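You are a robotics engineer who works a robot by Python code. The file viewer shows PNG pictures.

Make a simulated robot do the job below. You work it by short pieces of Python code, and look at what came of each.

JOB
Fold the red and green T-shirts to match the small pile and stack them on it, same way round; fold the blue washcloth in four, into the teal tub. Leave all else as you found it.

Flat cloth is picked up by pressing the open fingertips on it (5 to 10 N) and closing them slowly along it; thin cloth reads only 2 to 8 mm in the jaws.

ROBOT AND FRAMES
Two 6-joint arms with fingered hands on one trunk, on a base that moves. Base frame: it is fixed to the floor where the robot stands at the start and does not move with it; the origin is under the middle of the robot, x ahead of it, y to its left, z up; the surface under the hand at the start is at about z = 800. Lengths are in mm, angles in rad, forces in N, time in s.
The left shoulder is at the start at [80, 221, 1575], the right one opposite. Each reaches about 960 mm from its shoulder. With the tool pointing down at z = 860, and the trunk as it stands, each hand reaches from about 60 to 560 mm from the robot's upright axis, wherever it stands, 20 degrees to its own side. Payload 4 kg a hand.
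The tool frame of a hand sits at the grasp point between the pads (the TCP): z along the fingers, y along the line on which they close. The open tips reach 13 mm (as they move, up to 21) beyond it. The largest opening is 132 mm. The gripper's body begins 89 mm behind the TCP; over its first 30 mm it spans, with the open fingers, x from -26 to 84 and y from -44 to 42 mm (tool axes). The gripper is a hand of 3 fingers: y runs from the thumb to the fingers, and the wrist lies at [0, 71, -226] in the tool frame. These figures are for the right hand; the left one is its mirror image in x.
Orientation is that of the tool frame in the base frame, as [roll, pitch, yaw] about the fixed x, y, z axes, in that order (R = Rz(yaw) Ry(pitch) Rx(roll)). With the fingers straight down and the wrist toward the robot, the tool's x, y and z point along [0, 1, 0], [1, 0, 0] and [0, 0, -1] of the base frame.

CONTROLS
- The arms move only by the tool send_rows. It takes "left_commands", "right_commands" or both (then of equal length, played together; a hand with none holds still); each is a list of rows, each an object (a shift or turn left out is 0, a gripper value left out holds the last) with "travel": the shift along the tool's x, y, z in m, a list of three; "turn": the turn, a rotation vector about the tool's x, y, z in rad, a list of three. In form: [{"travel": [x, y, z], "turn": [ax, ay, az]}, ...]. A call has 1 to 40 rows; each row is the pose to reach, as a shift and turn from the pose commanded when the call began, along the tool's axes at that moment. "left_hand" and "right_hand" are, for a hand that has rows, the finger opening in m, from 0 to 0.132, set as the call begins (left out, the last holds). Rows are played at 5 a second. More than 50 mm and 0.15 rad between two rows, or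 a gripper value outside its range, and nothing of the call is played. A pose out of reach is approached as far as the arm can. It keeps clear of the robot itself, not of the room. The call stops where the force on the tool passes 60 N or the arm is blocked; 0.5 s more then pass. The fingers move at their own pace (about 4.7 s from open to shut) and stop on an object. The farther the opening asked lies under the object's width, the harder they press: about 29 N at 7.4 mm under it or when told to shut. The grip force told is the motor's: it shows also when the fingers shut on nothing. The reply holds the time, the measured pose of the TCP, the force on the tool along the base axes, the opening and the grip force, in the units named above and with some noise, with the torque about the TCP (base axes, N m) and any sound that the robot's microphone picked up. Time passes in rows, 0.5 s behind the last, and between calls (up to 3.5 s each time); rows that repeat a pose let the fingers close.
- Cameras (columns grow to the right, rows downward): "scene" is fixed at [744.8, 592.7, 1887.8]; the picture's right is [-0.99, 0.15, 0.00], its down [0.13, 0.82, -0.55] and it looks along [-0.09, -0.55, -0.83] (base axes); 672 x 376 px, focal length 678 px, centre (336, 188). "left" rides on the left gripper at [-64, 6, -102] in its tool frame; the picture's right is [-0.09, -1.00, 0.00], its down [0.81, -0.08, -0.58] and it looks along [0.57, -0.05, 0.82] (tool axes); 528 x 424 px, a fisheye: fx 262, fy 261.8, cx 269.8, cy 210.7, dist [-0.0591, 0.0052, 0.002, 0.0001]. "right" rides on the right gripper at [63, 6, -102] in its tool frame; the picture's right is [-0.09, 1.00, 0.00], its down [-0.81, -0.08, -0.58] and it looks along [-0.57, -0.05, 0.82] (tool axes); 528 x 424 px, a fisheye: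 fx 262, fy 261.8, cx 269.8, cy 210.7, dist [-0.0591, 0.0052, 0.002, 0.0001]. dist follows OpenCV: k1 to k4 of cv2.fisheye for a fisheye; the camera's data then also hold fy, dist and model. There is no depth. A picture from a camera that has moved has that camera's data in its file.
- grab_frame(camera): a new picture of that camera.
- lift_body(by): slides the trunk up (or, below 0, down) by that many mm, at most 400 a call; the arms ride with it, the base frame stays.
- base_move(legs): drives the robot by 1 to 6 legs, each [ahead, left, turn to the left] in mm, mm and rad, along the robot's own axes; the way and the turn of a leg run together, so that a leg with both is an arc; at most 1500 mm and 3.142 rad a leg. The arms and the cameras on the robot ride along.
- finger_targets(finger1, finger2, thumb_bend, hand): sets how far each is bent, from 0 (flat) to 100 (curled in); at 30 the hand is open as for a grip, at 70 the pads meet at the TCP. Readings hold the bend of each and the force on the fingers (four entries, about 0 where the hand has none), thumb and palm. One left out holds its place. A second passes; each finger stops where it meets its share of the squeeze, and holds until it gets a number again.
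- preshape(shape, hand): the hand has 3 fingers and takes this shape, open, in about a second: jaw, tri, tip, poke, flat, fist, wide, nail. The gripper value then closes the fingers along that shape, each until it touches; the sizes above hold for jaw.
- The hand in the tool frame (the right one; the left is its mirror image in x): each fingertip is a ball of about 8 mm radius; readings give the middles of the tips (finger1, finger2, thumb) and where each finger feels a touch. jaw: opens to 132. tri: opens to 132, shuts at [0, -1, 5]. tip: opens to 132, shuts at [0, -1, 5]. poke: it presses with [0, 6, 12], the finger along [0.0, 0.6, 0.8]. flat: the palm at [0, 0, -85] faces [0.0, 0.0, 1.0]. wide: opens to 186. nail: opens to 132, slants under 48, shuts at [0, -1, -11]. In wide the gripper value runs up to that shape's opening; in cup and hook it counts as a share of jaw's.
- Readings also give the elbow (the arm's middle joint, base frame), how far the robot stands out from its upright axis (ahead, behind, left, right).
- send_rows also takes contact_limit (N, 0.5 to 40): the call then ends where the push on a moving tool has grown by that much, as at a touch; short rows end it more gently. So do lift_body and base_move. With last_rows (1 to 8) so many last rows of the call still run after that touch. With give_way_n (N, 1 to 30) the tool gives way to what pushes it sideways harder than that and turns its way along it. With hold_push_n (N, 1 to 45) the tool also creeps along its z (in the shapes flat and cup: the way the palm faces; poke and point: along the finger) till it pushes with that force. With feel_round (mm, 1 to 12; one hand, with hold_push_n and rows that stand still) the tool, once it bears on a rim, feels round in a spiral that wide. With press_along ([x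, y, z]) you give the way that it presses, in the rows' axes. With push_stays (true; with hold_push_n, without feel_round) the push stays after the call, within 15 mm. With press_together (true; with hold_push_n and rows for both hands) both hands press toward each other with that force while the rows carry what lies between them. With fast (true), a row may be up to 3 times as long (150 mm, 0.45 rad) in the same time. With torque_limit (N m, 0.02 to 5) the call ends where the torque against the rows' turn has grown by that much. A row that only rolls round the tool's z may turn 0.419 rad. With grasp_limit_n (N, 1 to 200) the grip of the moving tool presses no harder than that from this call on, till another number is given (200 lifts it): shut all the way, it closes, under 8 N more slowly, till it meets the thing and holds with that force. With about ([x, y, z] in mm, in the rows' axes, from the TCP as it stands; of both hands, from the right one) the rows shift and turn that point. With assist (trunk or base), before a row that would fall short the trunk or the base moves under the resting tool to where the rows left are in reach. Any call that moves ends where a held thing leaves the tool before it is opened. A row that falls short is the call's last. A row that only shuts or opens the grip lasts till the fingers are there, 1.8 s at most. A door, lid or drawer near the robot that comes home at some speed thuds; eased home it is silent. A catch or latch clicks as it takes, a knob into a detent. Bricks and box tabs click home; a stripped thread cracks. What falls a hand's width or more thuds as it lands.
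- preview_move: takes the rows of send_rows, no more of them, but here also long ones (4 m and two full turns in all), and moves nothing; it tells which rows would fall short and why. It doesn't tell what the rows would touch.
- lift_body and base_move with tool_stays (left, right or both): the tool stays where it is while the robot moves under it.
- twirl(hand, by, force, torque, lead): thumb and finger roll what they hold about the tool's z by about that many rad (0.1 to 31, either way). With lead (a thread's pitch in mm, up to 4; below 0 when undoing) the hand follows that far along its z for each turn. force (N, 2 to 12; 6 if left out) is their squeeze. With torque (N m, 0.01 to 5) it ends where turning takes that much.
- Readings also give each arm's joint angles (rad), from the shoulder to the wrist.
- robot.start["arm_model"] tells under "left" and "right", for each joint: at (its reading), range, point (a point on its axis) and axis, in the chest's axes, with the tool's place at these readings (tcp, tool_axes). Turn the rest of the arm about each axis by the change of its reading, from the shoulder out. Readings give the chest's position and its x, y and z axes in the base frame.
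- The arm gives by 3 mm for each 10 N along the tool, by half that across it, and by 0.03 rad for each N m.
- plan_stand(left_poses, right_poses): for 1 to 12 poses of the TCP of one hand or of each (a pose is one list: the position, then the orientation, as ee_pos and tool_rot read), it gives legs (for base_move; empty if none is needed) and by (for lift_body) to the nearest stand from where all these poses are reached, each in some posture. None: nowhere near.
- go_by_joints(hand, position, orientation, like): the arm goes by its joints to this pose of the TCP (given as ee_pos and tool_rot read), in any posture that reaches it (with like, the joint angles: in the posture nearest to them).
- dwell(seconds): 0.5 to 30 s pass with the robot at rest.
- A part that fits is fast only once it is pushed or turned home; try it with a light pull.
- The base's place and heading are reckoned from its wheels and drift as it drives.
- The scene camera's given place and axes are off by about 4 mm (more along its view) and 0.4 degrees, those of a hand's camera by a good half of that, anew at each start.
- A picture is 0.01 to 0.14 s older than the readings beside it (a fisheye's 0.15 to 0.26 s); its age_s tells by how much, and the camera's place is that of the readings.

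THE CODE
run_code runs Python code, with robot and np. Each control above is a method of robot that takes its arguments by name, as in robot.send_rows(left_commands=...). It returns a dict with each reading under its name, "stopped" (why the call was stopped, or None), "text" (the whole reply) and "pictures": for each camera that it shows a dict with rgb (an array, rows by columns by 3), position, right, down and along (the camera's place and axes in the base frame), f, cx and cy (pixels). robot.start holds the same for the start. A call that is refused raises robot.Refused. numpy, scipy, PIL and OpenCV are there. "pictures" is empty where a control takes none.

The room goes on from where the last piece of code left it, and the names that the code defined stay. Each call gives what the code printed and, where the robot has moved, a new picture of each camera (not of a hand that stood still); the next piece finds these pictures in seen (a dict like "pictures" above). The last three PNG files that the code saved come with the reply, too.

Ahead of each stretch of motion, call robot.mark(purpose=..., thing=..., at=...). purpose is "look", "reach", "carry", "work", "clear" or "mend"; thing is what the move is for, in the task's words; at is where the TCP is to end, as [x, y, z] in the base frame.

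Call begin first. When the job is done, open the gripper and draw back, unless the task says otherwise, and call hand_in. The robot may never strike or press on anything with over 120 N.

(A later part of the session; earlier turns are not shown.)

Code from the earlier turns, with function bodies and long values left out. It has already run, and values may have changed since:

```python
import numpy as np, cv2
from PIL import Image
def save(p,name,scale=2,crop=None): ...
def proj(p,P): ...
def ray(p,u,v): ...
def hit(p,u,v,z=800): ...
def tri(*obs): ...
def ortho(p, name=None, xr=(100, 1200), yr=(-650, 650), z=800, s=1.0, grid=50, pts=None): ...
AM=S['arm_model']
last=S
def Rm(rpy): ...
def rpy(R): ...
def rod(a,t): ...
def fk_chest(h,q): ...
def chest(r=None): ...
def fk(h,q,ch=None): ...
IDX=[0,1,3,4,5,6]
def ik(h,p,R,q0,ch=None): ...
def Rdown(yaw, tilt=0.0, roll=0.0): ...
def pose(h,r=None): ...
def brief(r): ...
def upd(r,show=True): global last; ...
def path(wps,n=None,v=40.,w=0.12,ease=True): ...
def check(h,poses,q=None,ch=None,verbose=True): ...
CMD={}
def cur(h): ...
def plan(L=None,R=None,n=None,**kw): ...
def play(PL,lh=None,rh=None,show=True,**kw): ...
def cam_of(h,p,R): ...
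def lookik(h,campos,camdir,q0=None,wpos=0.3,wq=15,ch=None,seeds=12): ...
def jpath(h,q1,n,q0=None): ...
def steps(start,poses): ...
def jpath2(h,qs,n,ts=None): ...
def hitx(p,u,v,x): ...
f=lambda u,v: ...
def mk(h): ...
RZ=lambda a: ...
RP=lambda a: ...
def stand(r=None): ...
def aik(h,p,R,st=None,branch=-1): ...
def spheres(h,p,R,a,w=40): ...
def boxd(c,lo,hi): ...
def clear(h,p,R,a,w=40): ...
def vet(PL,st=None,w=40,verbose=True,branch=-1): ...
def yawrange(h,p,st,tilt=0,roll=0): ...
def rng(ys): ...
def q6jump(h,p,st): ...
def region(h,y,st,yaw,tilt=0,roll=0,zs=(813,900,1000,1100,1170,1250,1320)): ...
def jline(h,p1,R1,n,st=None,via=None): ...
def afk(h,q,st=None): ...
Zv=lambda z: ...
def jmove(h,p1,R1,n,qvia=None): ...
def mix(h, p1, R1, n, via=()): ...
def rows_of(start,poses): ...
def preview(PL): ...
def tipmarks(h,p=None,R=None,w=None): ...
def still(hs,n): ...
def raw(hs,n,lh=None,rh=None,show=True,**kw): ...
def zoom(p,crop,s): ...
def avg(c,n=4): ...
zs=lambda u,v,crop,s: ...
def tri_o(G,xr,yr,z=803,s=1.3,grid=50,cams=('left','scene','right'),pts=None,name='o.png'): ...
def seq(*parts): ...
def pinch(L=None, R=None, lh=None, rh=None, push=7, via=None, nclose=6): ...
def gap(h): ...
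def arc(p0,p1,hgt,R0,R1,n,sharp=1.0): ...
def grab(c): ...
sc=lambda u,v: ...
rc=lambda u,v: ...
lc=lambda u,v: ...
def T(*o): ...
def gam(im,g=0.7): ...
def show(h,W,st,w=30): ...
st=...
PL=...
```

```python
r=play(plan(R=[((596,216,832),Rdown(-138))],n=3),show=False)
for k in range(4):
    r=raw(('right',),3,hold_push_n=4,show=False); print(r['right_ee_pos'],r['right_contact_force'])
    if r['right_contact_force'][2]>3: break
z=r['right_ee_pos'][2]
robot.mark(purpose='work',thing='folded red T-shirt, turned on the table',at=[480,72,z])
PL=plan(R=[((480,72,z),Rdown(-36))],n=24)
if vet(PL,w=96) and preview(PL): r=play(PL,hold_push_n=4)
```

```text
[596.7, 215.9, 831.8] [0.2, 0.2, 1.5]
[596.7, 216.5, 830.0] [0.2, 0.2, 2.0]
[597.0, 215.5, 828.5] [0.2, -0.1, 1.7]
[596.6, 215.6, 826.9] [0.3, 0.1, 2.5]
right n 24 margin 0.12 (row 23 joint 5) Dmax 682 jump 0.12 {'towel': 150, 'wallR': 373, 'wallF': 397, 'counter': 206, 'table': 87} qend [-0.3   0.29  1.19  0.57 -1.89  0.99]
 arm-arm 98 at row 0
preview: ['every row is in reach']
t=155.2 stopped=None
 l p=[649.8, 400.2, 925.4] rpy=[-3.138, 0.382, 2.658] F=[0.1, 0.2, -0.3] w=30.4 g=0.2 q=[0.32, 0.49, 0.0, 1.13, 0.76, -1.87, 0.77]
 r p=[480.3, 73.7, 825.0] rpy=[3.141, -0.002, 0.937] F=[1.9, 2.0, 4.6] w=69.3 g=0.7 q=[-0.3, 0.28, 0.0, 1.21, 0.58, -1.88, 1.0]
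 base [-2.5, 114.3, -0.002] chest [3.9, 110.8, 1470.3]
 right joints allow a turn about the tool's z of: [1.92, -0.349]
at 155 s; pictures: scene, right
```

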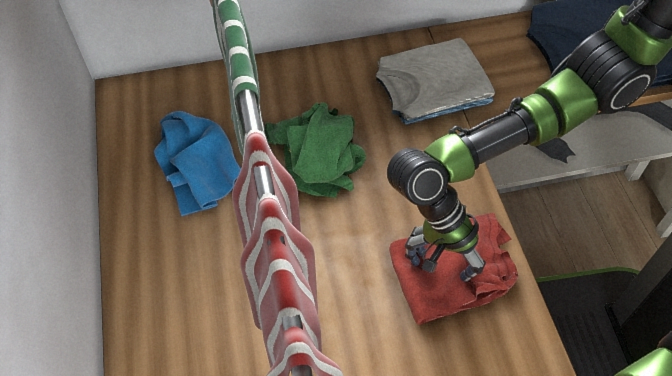

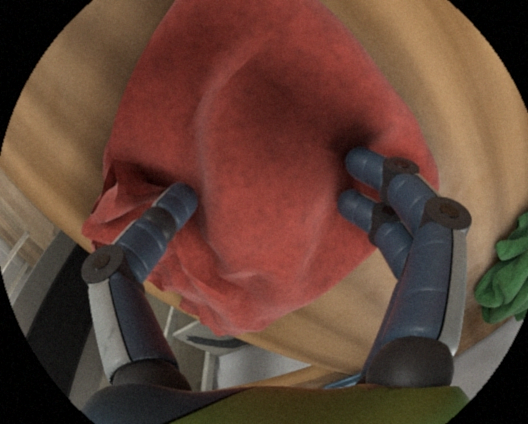

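```python
p,R=cur('right')
robot.mark(purpose='clear',thing='folded red T-shirt',at=[500,50,890])
PL={'right':[(p+Zv(dz),R) for dz in (1,2,3,4,6,20,45)]}
r=play(PL,rh=100)
G={c:avg(c,2) for c in ('scene','left','right')}
tri_o(G,(300,640),(-80,240),s=1.95,z=815,grid=20)
```

```text
t=158.2 stopped=None
 l p=[649.7, 400.0, 925.5] rpy=[-3.138, 0.382, 2.658] F=[0.0, -0.1, -0.2] w=30.4 g=0.1 q=[0.32, 0.49, 0.0, 1.13, 0.76, -1.87, 0.77]
 r p=[479.2, 72.4, 868.5] rpy=[3.141, -0.002, 0.939] F=[1.3, 0.8, 0.4] w=97.7 g=0.1 q=[-0.3, 0.26, 0.0, 1.36, 0.61, -2.0, 1.08]
 base [-2.6, 114.3, -0.002] chest [3.9, 110.5, 1470.3]
 right joints allow a turn about the tool's z of: [1.92, 0.0]
at 158 s; pictures: scene, right, o.png
```

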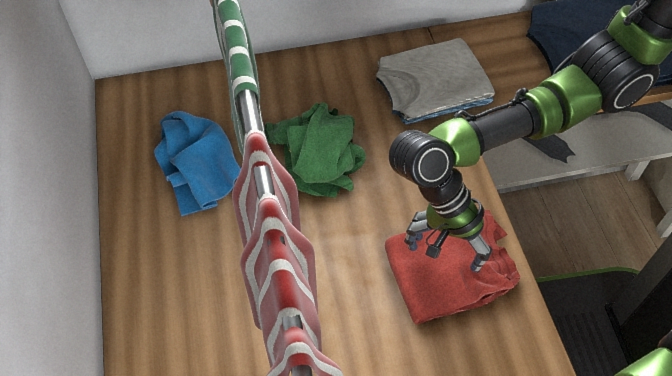

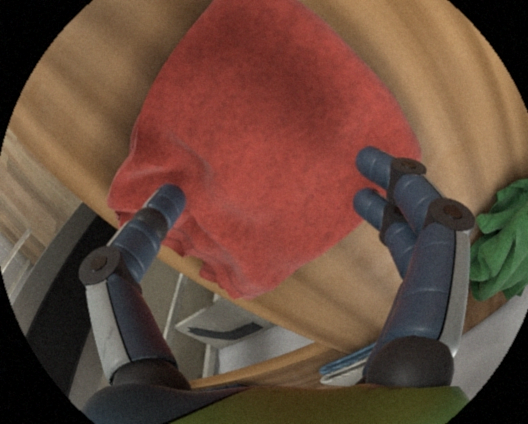

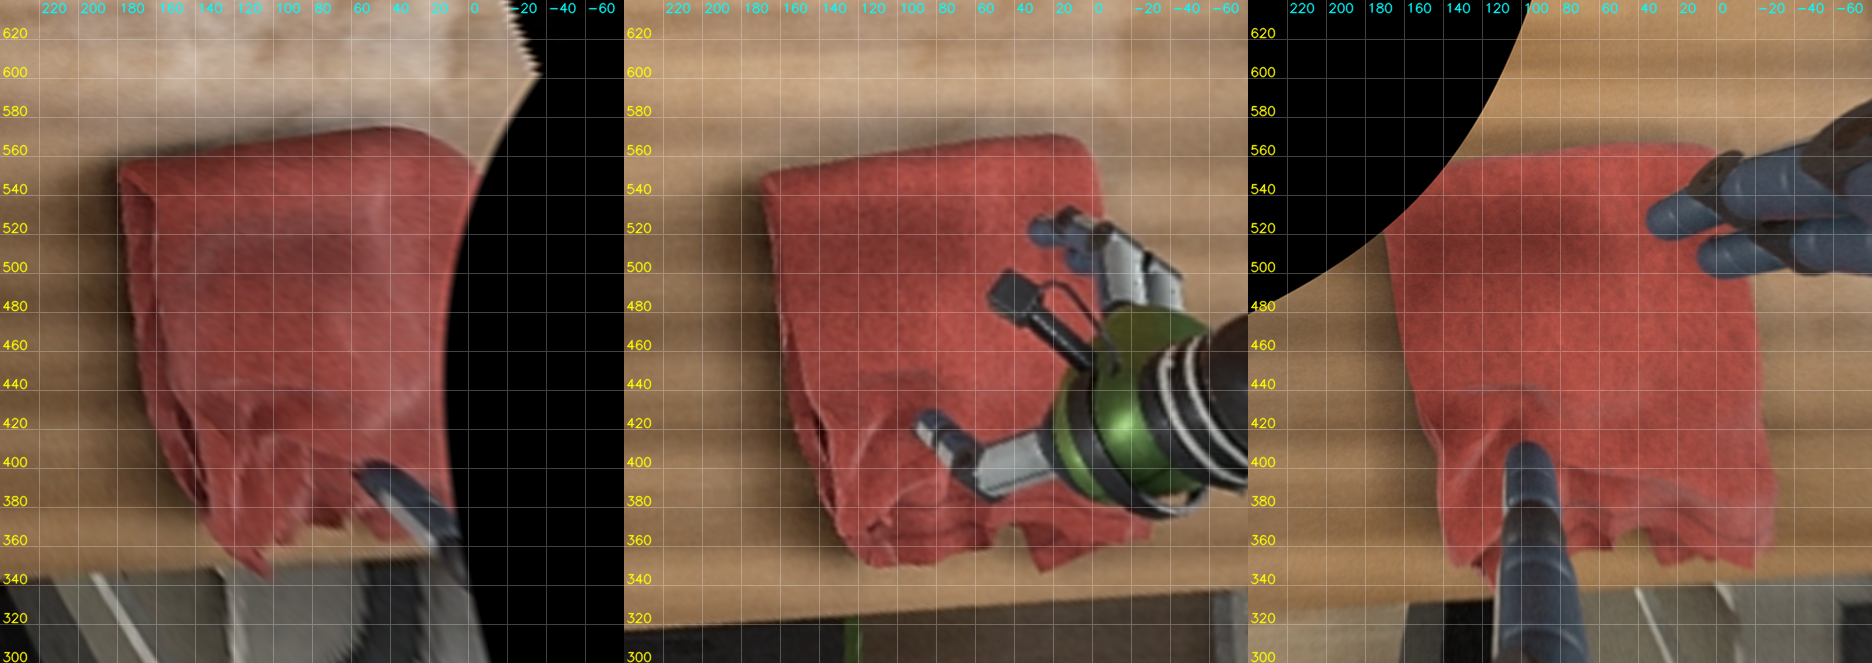

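```python
show('left',[((539,152,822),Rdown(y,t,ro)) for y,t,ro in ((20,-4,0),(24,-4,0),(24,-4,-3),(20,0,0))],stand())
robot.mark(purpose='reach',thing='folded red T-shirt, folded edge',at=[539,152,824])
PL=plan(L=[((590,270,910),Rdown(42,6,-14)),((541,152,862),Rdown(24,4,-3))],R=[((515,40,880),Rdown(-95,0,6)),((556,18,862),Rdown(-158,6))],v=25,w=0.125)
if vet(PL,w=60) and preview(PL):
    r=play(PL,lh=30,rh=30)
    G={c:avg(c,2) for c in ('scene','left','right')}
    tri_o(G,(440,640),(-60,220),s=2.2,z=812,grid=20,pts=tipmarks('right')+tipmarks('left'))
```

```text
l [539. 152. 822.] mg 0.13 j5 D 706 q [-0.27  0.63  0.62  0.44 -1.88  0.61] el [ 320.  265. 1189.] W [ 620.  182. 1042.] {}
  l [539. 152. 822.] mg 0.14 j5 D 704 q [-0.26  0.6   0.65  0.47 -1.87  0.68] el [ 315.  268. 1183.] W [ 618.  187. 1042.] {}
  l [539. 152. 822.] mg 0.13 j5 D 698 q [-0.24  0.57  0.72  0.5  -1.88  0.65] el [ 305.  275. 1174.] W [ 613.  198. 1042.] {}
  l [539. 152. 822.] mg 0.12 j5 D 693 q [-0.28  0.55  0.77  0.41 -1.89  0.65] el [ 297.  267. 1170.] W [ 606.  176. 1048.] {}
left n 21 margin 0.01 (row 14 joint 5) Dmax 650 jump 0.04 {'towel': 45, 'wallR': 596, 'wallF': 360, 'counter': 47, 'table': 122} qend [-0.28  0.42  1.11  0.46 -1.97  0.76]
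right n 21 margin 0.01 (row 20 joint 6) Dmax 606 jump 0.13 {'towel': 144, 'wallR': 365, 'wallF': 445, 'counter': 346, 'table': 121} qend [-0.25  0.18  1.46  0.09 -1.05  2.99]
 arm-arm 16 at row 20
at 158 s; pictures: none, as the robot has not moved
```

```python
PL=plan(L=[((590,270,900),Rdown(42,14,-14)),((541,152,862),Rdown(24,10,-3))],R=[((515,40,880),Rdown(-95,0,6)),((556,18,862),Rdown(-155,6))],v=25,w=0.125)
if vet(PL,w=60) and preview(PL):
    r=play(PL,lh=30,rh=30)
    G={c:avg(c,2) for c in ('scene','left','right')}
    tri_o(G,(440,640),(-60,220),s=2.2,z=812,grid=20,pts=tipmarks('right')+tipmarks('left'))
```

```text
left n 21 margin 0.08 (row 18 joint 5) Dmax 647 jump 0.04 {'towel': 46, 'wallR': 592, 'wallF': 361, 'counter': 47, 'table': 120} qend [-0.31  0.36  1.21  0.4  -1.93  0.78]
right n 21 margin 0.03 (row 0 joint 5) Dmax 606 jump 0.12 {'towel': 144, 'wallR': 365, 'wallF': 446, 'counter': 346, 'table': 121} qend [-0.25  0.18  1.46  0.12 -1.06  2.92]
 arm-arm 11 at row 20
preview: ['every row is in reach']
t=163.8 stopped=None
 l p=[540.3, 152.6, 861.9] rpy=[2.963, 0.055, 1.98] F=[-0.7, 0.1, 0.3] w=30.4 g=0.1 q=[-0.31, 0.34, 0.0, 1.25, 0.4, -1.93, 0.78]
 r p=[555.4, 16.4, 860.7] rpy=[3.035, -0.003, -1.127] F=[0.6, 0.3, 0.5] w=29.3 g=0.0 q=[-0.25, 0.17, 0.0, 1.48, 0.12, -1.06, 2.92]
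 base [-2.5, 114.3, -0.002] chest [3.7, 109.2, 1470.3]
 left joints allow a turn about the tool's z of: [0.175, -2.094] | right joints allow a turn about the tool's z of: [0.0, -2.094]
at 164 s; pictures: scene, right, left, o.png
```

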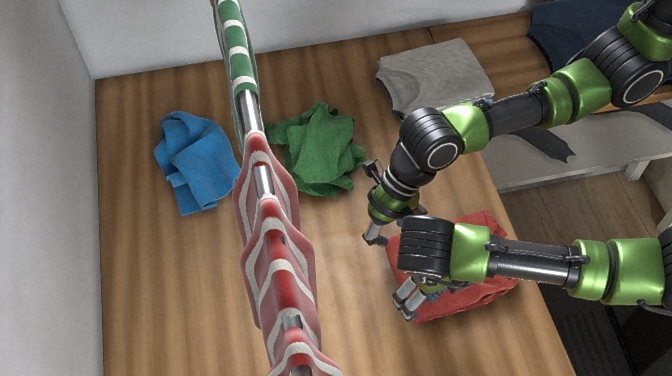

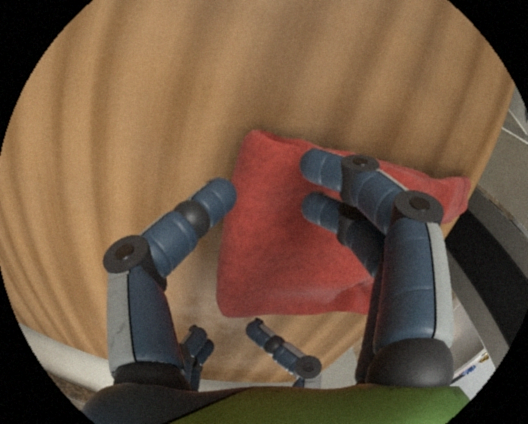

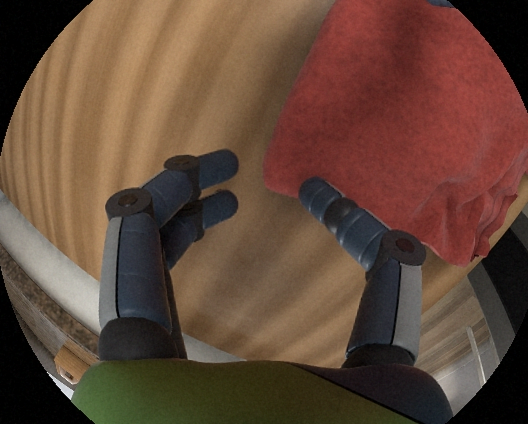

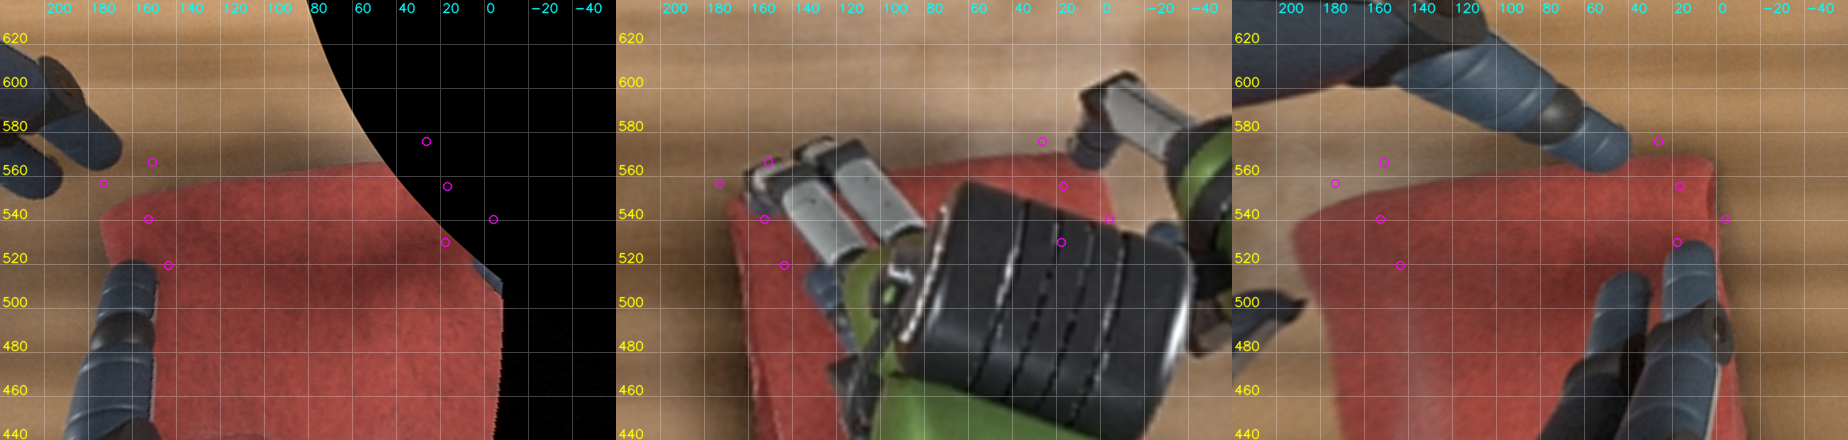

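```python
r=pinch(L=((536,150,825),Rdown(22,-5,-1)),R=((555,21,825),Rdown(-156,6)))
robot.mark(purpose='carry',thing='folded red T-shirt',at=[296,-370,860])
PL=plan(L=[((528,149,900),Rdown(24,18,-3))],R=[((547,19,900),Rdown(-155,-8))],v=15)
if vet(PL,w=0) and preview(PL): r=play(PL)
G={c:avg(c,2) for c in ('scene','left','right')}
Image.fromarray(np.hstack([zoom(G['scene'],(360,160,550,350),4),gam(zoom(G['right'],(200,80,453,333),3))[:759].repeat(1,0)[:759] if False else zoom(G['right'],(220,100,410,290),4)])).save('z.png')
```

```text
press [([535.7, 150.1, 818.5], 4.3), ([554.3, 19.0, 820.0], 3.8)]
press [([535.4, 150.0, 818.3], 5.3), ([554.4, 18.9, 819.3], 5.8)]
left shut [534.8, 149.5, 817.0] F [-1.4, -1.2, 7.3] w 7.8 g 29.0 gap 18.3
right shut [554.0, 18.8, 817.8] F [0.7, -0.8, 6.6] w 2.3 g 28.7 gap 19.0
left n 8 margin 0.04 (row 5 joint 5) Dmax 699 jump 0.17 {'towel': 100, 'wallR': 585, 'wallF': 388, 'counter': 202, 'table': 82} qend [-0.37  0.26  1.48  0.32 -1.97  0.85]
right n 8 margin 0.08 (row 0 joint 6) Dmax 610 jump 0.07 {'towel': 186, 'wallR': 363, 'wallF': 469, 'counter': 417, 'table': 83} qend [-0.23  0.02  1.71  0.19 -0.91  2.88]
 arm-arm 11 at row 7
preview: ['every row is in reach']
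t=173.3 stopped=None
 l p=[528.0, 149.8, 897.1] rpy=[2.827, 0.046, 1.973] F=[-0.2, 0.7, -0.2] w=7.5 g=29.2 q=[-0.37, 0.24, 0.0, 1.49, 0.32, -1.97, 0.85]
 r p=[546.4, 18.6, 897.0] rpy=[-3.0, 0.003, -1.141] F=[0.8, 0.1, 0.4] w=2.0 g=28.5 q=[-0.23, 0.0, 0.0, 1.73, 0.19, -0.91, 2.89]
 base [-2.6, 114.3, -0.002] chest [3.4, 109.1, 1470.3]
 left joints allow a turn about the tool's z of: [0.0, -2.094] | right joints allow a turn about the tool's z of: [0.0, -1.92]
at 174 s; pictures: scene, right, left, z.png
```

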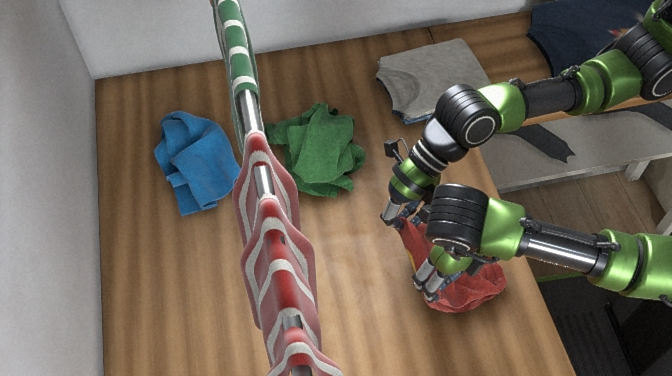

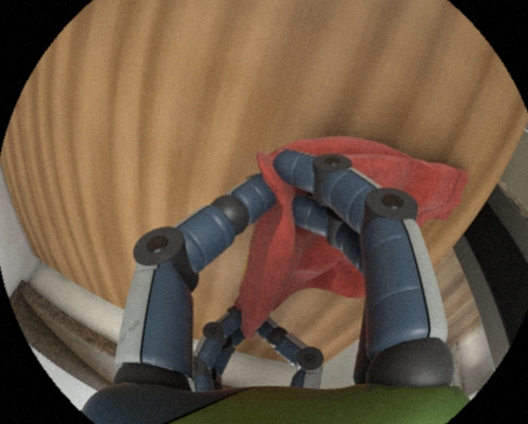

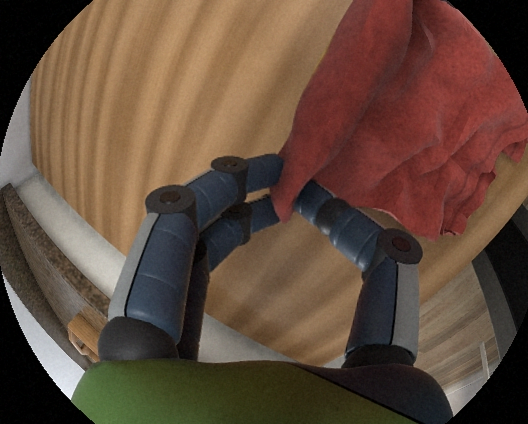

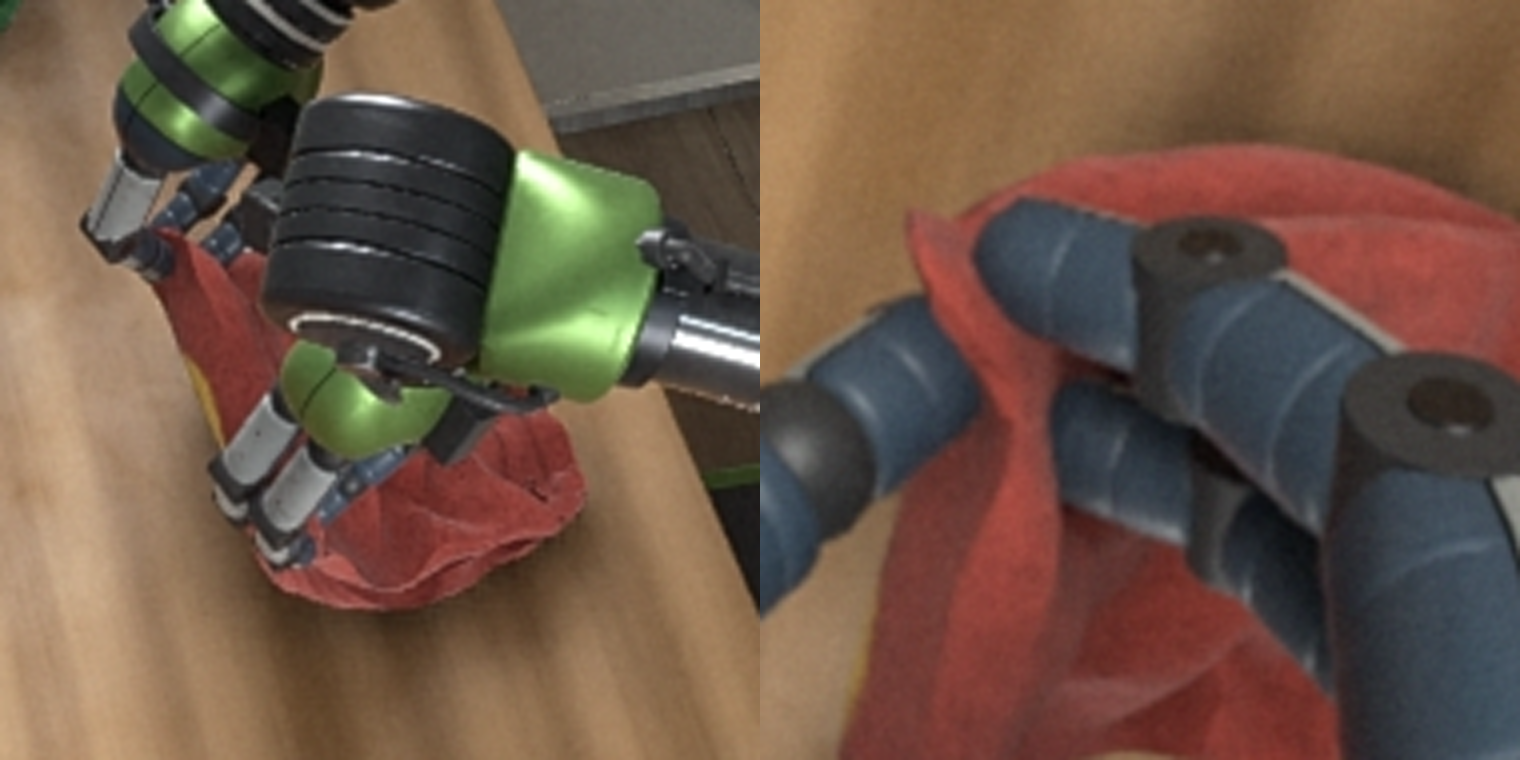

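```python
st=stand()
for x,z in ((520,980),(505,1085),(540,1085)):
    print(x,z,[(t,round(aik('left',np.array([x,147.,z]),Rdown(24,t,-6),st)['mg'],2)) for t in (30,40,50,60,70)],[(t,y,round(aik('right',np.array([x+19,16.,z]),Rdown(y,t),st)['mg'],2)) for t in (-20,-35,-50) for y in (-155,)])
st2=(-55,8,1470,-0.35)
for tl,rl,tr,rr in ((40,-10,-30,-6),(30,-12,-30,-6),(45,-12,-40,-6)):
    W={'left':[(np.array([490,-272,1065.]),Rdown(22,tl+10,rl)),(np.array([385,-290,950.]),Rdown(22,tl,rl)),(np.array([290,-305,860.]),Rdown(22,tl,rl))],'right':[(np.array([513,-402,1065.]),Rdown(-162,tr,rr)),(np.array([408,-420,950.]),Rdown(-162,tr,rr)),(np.array([313,-435,860.]),Rdown(-162,tr,rr))]}
    print(tl,rl,tr,rr); vet({h:path(W[h],n=10) for h in W},st2,w=0)
print(Rdown(22,30,-12).round(2),Rdown(-162,-30,-6).round(2))
```

```text
520 980 [(30, np.float64(-0.03)), (40, np.float64(0.1)), (50, np.float64(0.25)), (60, np.float64(0.39)), (70, np.float64(0.54))] [(-20, -155, np.float64(0.15)), (-35, -155, np.float64(0.41)), (-50, -155, np.float64(0.67))]
505 1085 [(30, np.float64(-0.32)), (40, np.float64(-0.21)), (50, np.float64(-0.07)), (60, np.float64(0.08)), (70, np.float64(0.24))] [(-20, -155, np.float64(0.05)), (-35, -155, np.float64(0.18)), (-50, -155, np.float64(0.34))]
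540 1085 [(30, np.float64(-0.29)), (40, np.float64(-0.18)), (50, np.float64(-0.05)), (60, np.float64(0.11)), (70, np.float64(0.27))] [(-20, -155, np.float64(0.07)), (-35, -155, np.float64(0.2)), (-50, -155, np.float64(0.42))]
40 -10 -30 -6
left n 10 margin 0.20 (row 0 joint 5) Dmax 639 jump 0.06 {'towel': 262, 'wallR': 145, 'wallF': 588, 'counter': 403, 'table': 45} qend [-1.02  0.35  1.18 -0.02 -1.39  1.64]
right n 10 margin 0.71 (row 9 joint 5) Dmax 576 jump 0.08 {'towel': 239, 'wallR': -30, 'wallF': 575, 'counter': 653, 'table': 56} qend [ 0.57 -0.04  1.5   1.24 -1.3   1.65]
 arm-arm 30 at row 2
30 -12 -30 -6
left n 10 margin 0.15 (row 0 joint 5) Dmax 622 jump 0.07 {'towel': 261, 'wallR': 154, 'wallF': 587, 'counter': 386, 'table': 55} qend [-0.94  0.3   1.27  0.17 -1.4   1.54]
right n 10 margin 0.71 (row 9 joint 5) Dmax 576 jump 0.08 {'towel': 239, 'wallR': -30, 'wallF': 575, 'counter': 653, 'table': 56} qend [ 0.57 -0.04  1.5   1.24 -1.3   1.65]
 arm-arm 35 at row 0
45 -12 -40 -6
left n 10 margin 0.25 (row 0 joint 5) Dmax 642 jump 0.06 {'towel': 262, 'wallR': 146, 'wallF': 588, 'counter': 398, 'table': 39} qend [-1.05  0.34  1.16 -0.11 -1.36  1.66]
right n 10 margin 0.65 (row 9 joint 5) Dmax 598 jump 0.08 {'towel': 248, 'wallR': -36, 'wallF': 576, 'counter': 655, 'table': 46} qend [ 0.64 -0.04  1.4   1.44 -1.36  1.48]
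 arm-arm 33 at row 0
[[-0.27  0.8   0.53]
 [ 0.95  0.32 -0.01]
 [-0.18  0.5  -0.85]] [[ 0.36 -0.82  0.44]
 [-0.93 -0.27  0.25]
 [-0.09 -0.5  -0.86]]
at 174 s; pictures: none, as the robot has not moved
```

```python
PL=plan(L=[((522,149,985),Rdown(24,43,-6)),((525,149,1085),Rdown(24,63,-8))],R=[((541,17,985),Rdown(-155,-30,2)),((544,17,1085),Rdown(-155,-50,4))],v=22,w=0.1)
if vet(PL,w=0) and preview(PL): r=play(PL)
```

```text
left n 12 margin 0.04 (row 0 joint 5) Dmax 571 jump 0.09 {'towel': 153, 'wallR': 569, 'wallF': 489, 'counter': 172, 'table': 161} qend [-0.66  0.03  2.11 -0.3  -1.84  0.84]
right n 12 margin 0.13 (row 0 joint 6) Dmax 518 jump 0.07 {'towel': 185, 'wallR': 351, 'wallF': 497, 'counter': 437, 'table': 166} qend [-0.19 -0.28  2.19  0.53 -0.38  2.59]
 arm-arm 11 at row 0
preview: ['every row is in reach']
t=181.7 stopped=None
 l p=[524.4, 148.8, 1081.9] rpy=[2.033, 0.062, 1.866] F=[0.1, 3.6, -0.8] w=7.2 g=28.9 q=[-0.67, 0.02, 0.0, 2.12, -0.31, -1.83, 0.86]
 r p=[542.5, 17.1, 1081.8] rpy=[-2.263, -0.045, -1.192] F=[2.4, -1.0, 2.0] w=1.7 g=29.2 q=[-0.2, -0.3, 0.0, 2.19, 0.55, -0.36, 2.58]
 base [-2.6, 114.3, -0.002] chest [1.9, 108.9, 1470.3]
 left joints allow a turn about the tool's z of: [0.349, -1.92] | right joints allow a turn about the tool's z of: [0.0, -2.618]
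at 182 s; pictures: scene, right, left
```

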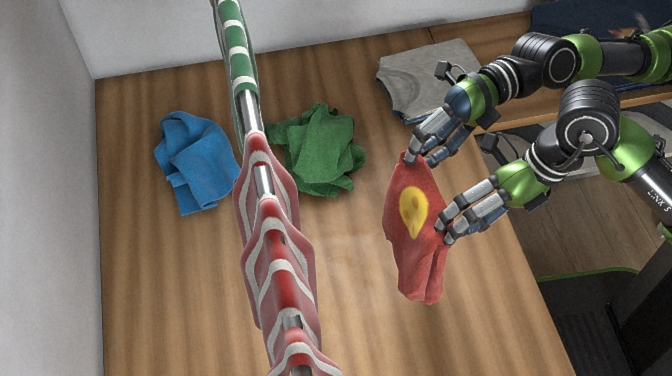

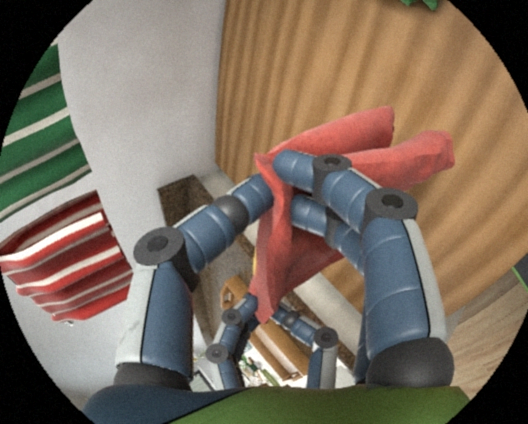

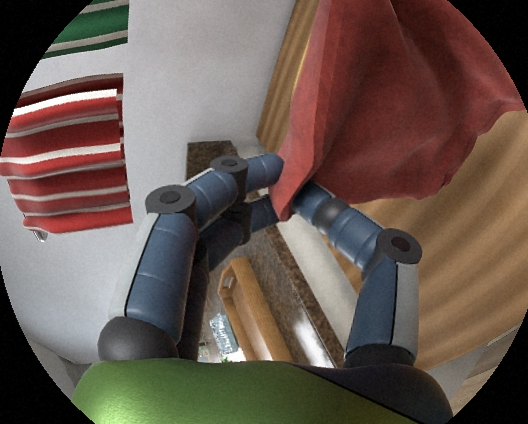

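```python
G={c:avg(c,4) for c in ('scene','left','right')}
Image.fromarray(np.hstack([zoom(G['scene'],(370,135,480,315),5),zoom(G['right'],(240,80,465,305),4)])).save('z.png')
```

```text
at 185 s; pictures: z.png
```

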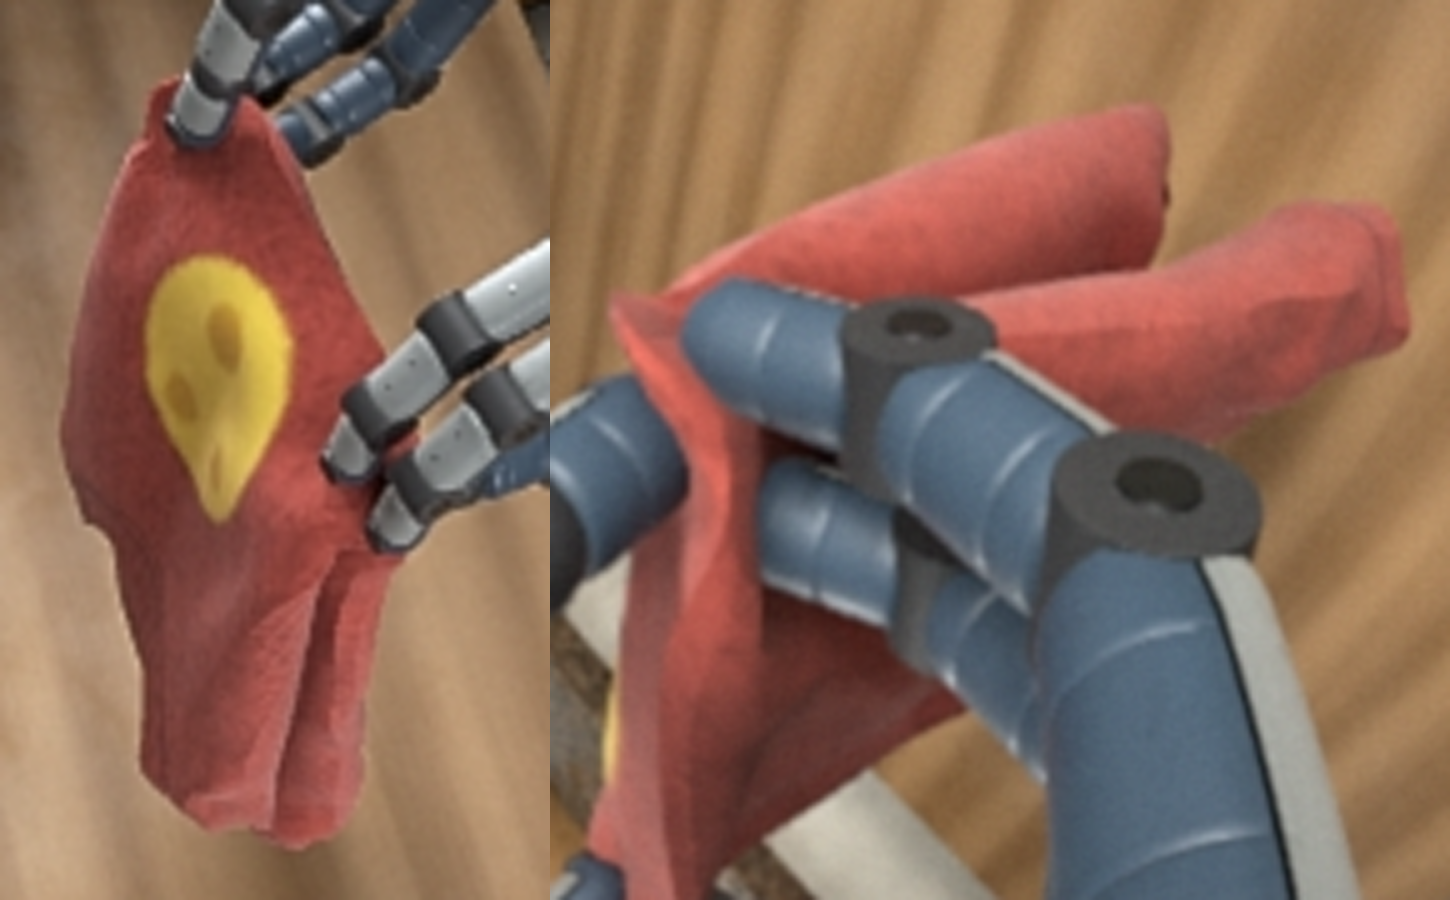

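```python
sc=lambda u,v:(G['scene'],*zs(u,v,(370,135),5)); rc=lambda u,v:(G['right'],*zs(u-550,v,(240,80),4))
T(sc(62,440),rc(1160,110)); T(sc(88,520),rc(1165,200))
r=upd(robot.base_move(legs=[[-36,-110,-0.35]])); CMD.clear()
G={c:avg(c,2) for c in ('scene','left','right')}
tri_o(G,(230,600),(-560,-200),s=1.7,z=824,grid=20)
```

```text
[578.  13. 892.] [1.3 1.3]
[571.  39. 879.] [3.2 3.2]
t=186.8 stopped=None
 l p=[452.1, -135.2, 1082.1] rpy=[2.031, 0.061, 1.517] F=[0.5, 4.9, 0.3] w=7.2 g=28.8 q=[-0.67, 0.02, 0.0, 2.12, -0.31, -1.83, 0.86]
 r p=[424.3, -265.0, 1082.0] rpy=[-2.261, -0.043, -1.54] F=[2.8, -2.1, 1.5] w=1.7 g=28.3 q=[-0.2, -0.3, 0.0, 2.19, 0.55, -0.36, 2.58]
 base [-51.7, 8.3, -0.35] chest [-52.5, 6.2, 1470.3]
at 188 s; pictures: scene, right, left, o.png
```

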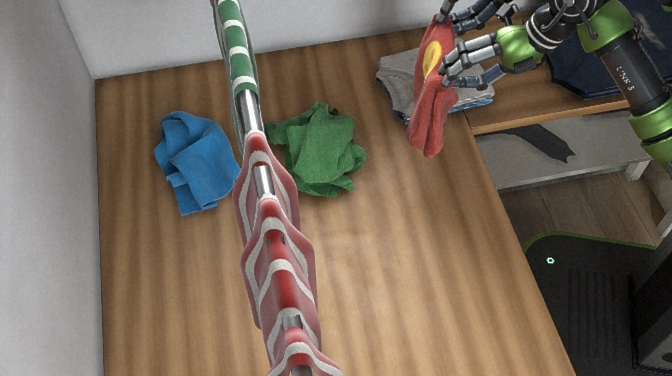

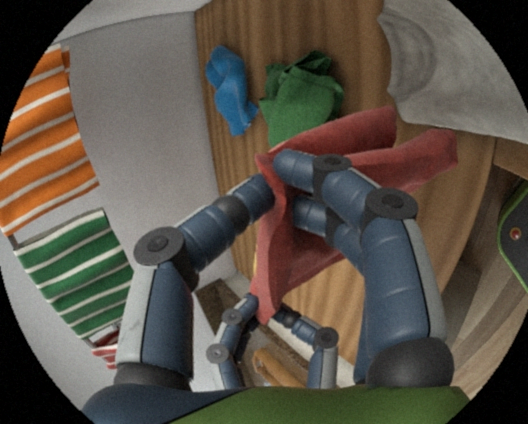

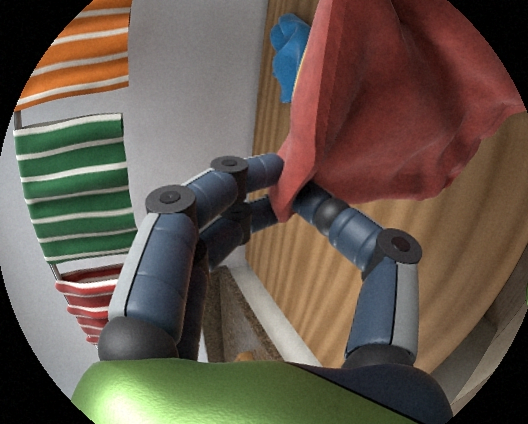

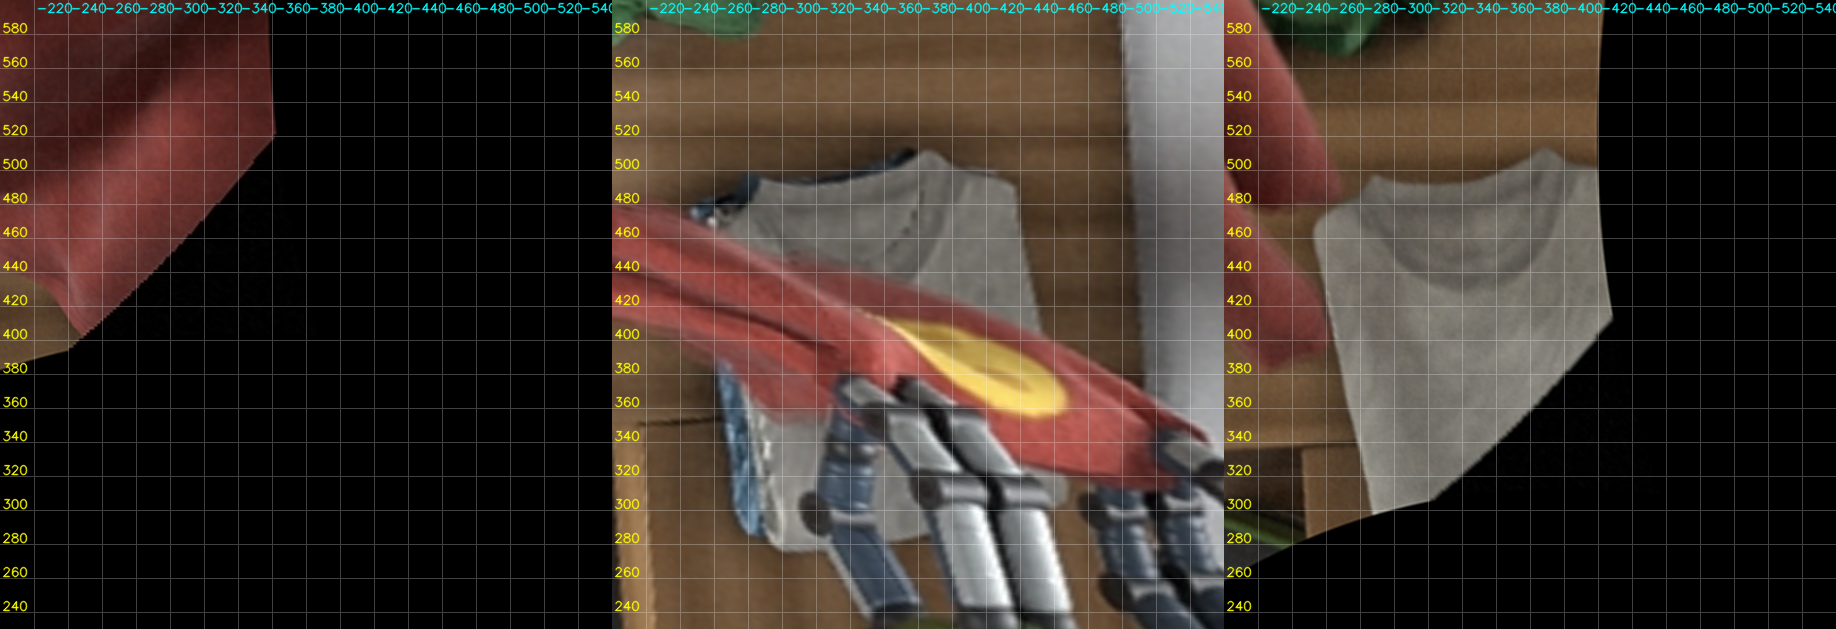

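```python
PILE=dict(m=np.array([300,-376.3,0]),hd=10.4)
def onpile(s,z,half=66.5,dl=0):
    a=np.radians(PILE['hd']); u=np.array([np.cos(a),np.sin(a),0]); v=np.array([-u[1],u[0],0]); c=PILE['m']+u*s+v*dl+Zv(z)
    return c+v*half,c-v*half
W=[(200,1078,70,60,-48),(248,1040,0,56,-46),(185,1020,0,54,-44),(100,938,0,48,-40),(25,868,0,44,-38),(0,856,0,42,-38)]
Lw=[(onpile(s,z,dl=dl)[0],Rdown(22,tl,-12)) for s,z,dl,tl,tr in W]; Rw=[(onpile(s,z,dl=dl)[1],Rdown(-158,tr,10)) for s,z,dl,tl,tr in W]
PL=plan(L=Lw,R=Rw,v=20)
ok=vet(PL,w=0); print(len(PL['left']),Lw[-1][0],Rw[-1][0])
if ok and preview(PL):
    robot.mark(purpose='carry',thing='folded red T-shirt, onto the small pile',at=Rw[-1][0].round().tolist())
    r=play(PL)
```

```text
left n 31 margin 0.16 (row 3 joint 5) Dmax 642 jump 0.08 {'towel': 221, 'wallR': 141, 'wallF': 536, 'counter': 296, 'table': 39} qend [-1.04  0.34  1.16 -0.06 -1.35  1.65]
right n 31 margin 0.40 (row 0 joint 3) Dmax 572 jump 0.14 {'towel': 208, 'wallR': 5, 'wallF': 524, 'counter': 626, 'table': 44} qend [ 0.61 -0.15  1.52  1.44 -1.18  1.29]
 arm-arm -11 at row 4
31 [ 287.99547684 -310.89249719  856.        ] [ 312.00452316 -441.70750281  856.        ]
preview: ['every row is in reach']
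t=195.8 stopped=None
 l p=[288.8, -311.2, 859.7] rpy=[2.397, 0.162, 1.813] F=[3.1, 3.8, 10.4] w=7.0 g=28.6 q=[-1.05, 0.33, 0.0, 1.18, -0.06, -1.36, 1.66]
 r p=[312.7, -441.2, 858.4] rpy=[-2.471, -0.139, -1.296] F=[4.0, -1.2, 7.4] w=1.7 g=29.0 q=[0.62, -0.17, 0.0, 1.54, 1.43, -1.18, 1.3]
 base [-51.6, 8.4, -0.348] chest [-52.2, 7.6, 1470.5]
 left joints allow a turn about the tool's z of: [1.396, -1.047] | right joints allow a turn about the tool's z of: [1.047, -3.142]
at 196 s; pictures: scene, right, left
```

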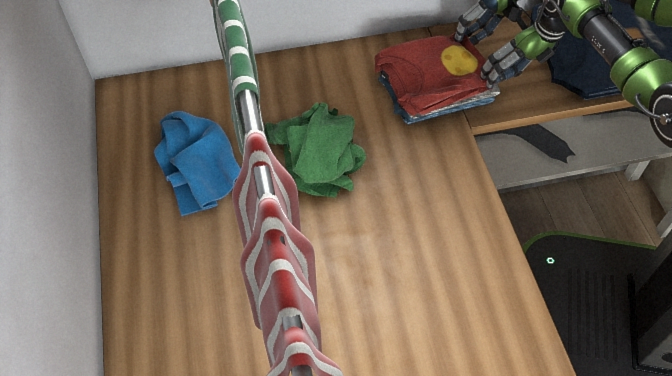

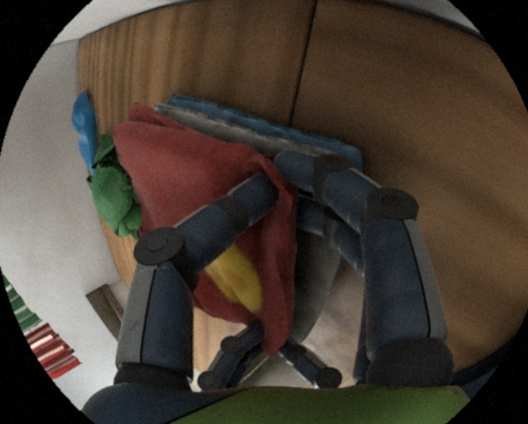

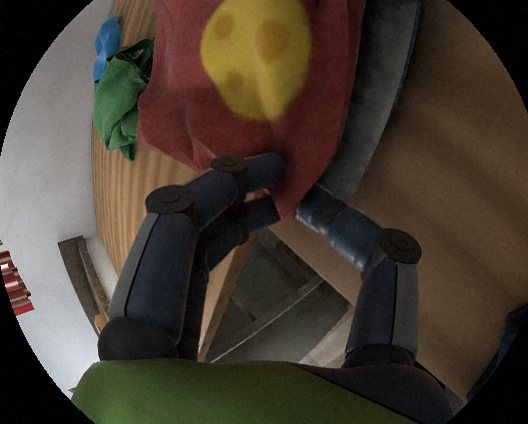

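```python
G={c:avg(c,5) for c in ('scene','left','right')}
a=zoom(G['scene'],(360,10,540,140),5); b=gam(zoom(G['right'],(90,70,390,360),2.25),0.6)[:650]
Image.fromarray(np.hstack([a,b])).save('z.png')
Image.fromarray(np.hstack([ortho(G['scene'],xr=(230,560),yr=(-540,-200),z=zz,s=2.4,grid=20,pts=[(276,-291),(305,-465),(466,-253),(493,-437),(497,-288),(513,-389)]) for zz in (824,845)])).save('o.png')
```

```text
at 196 s; pictures: z.png, o.png
```

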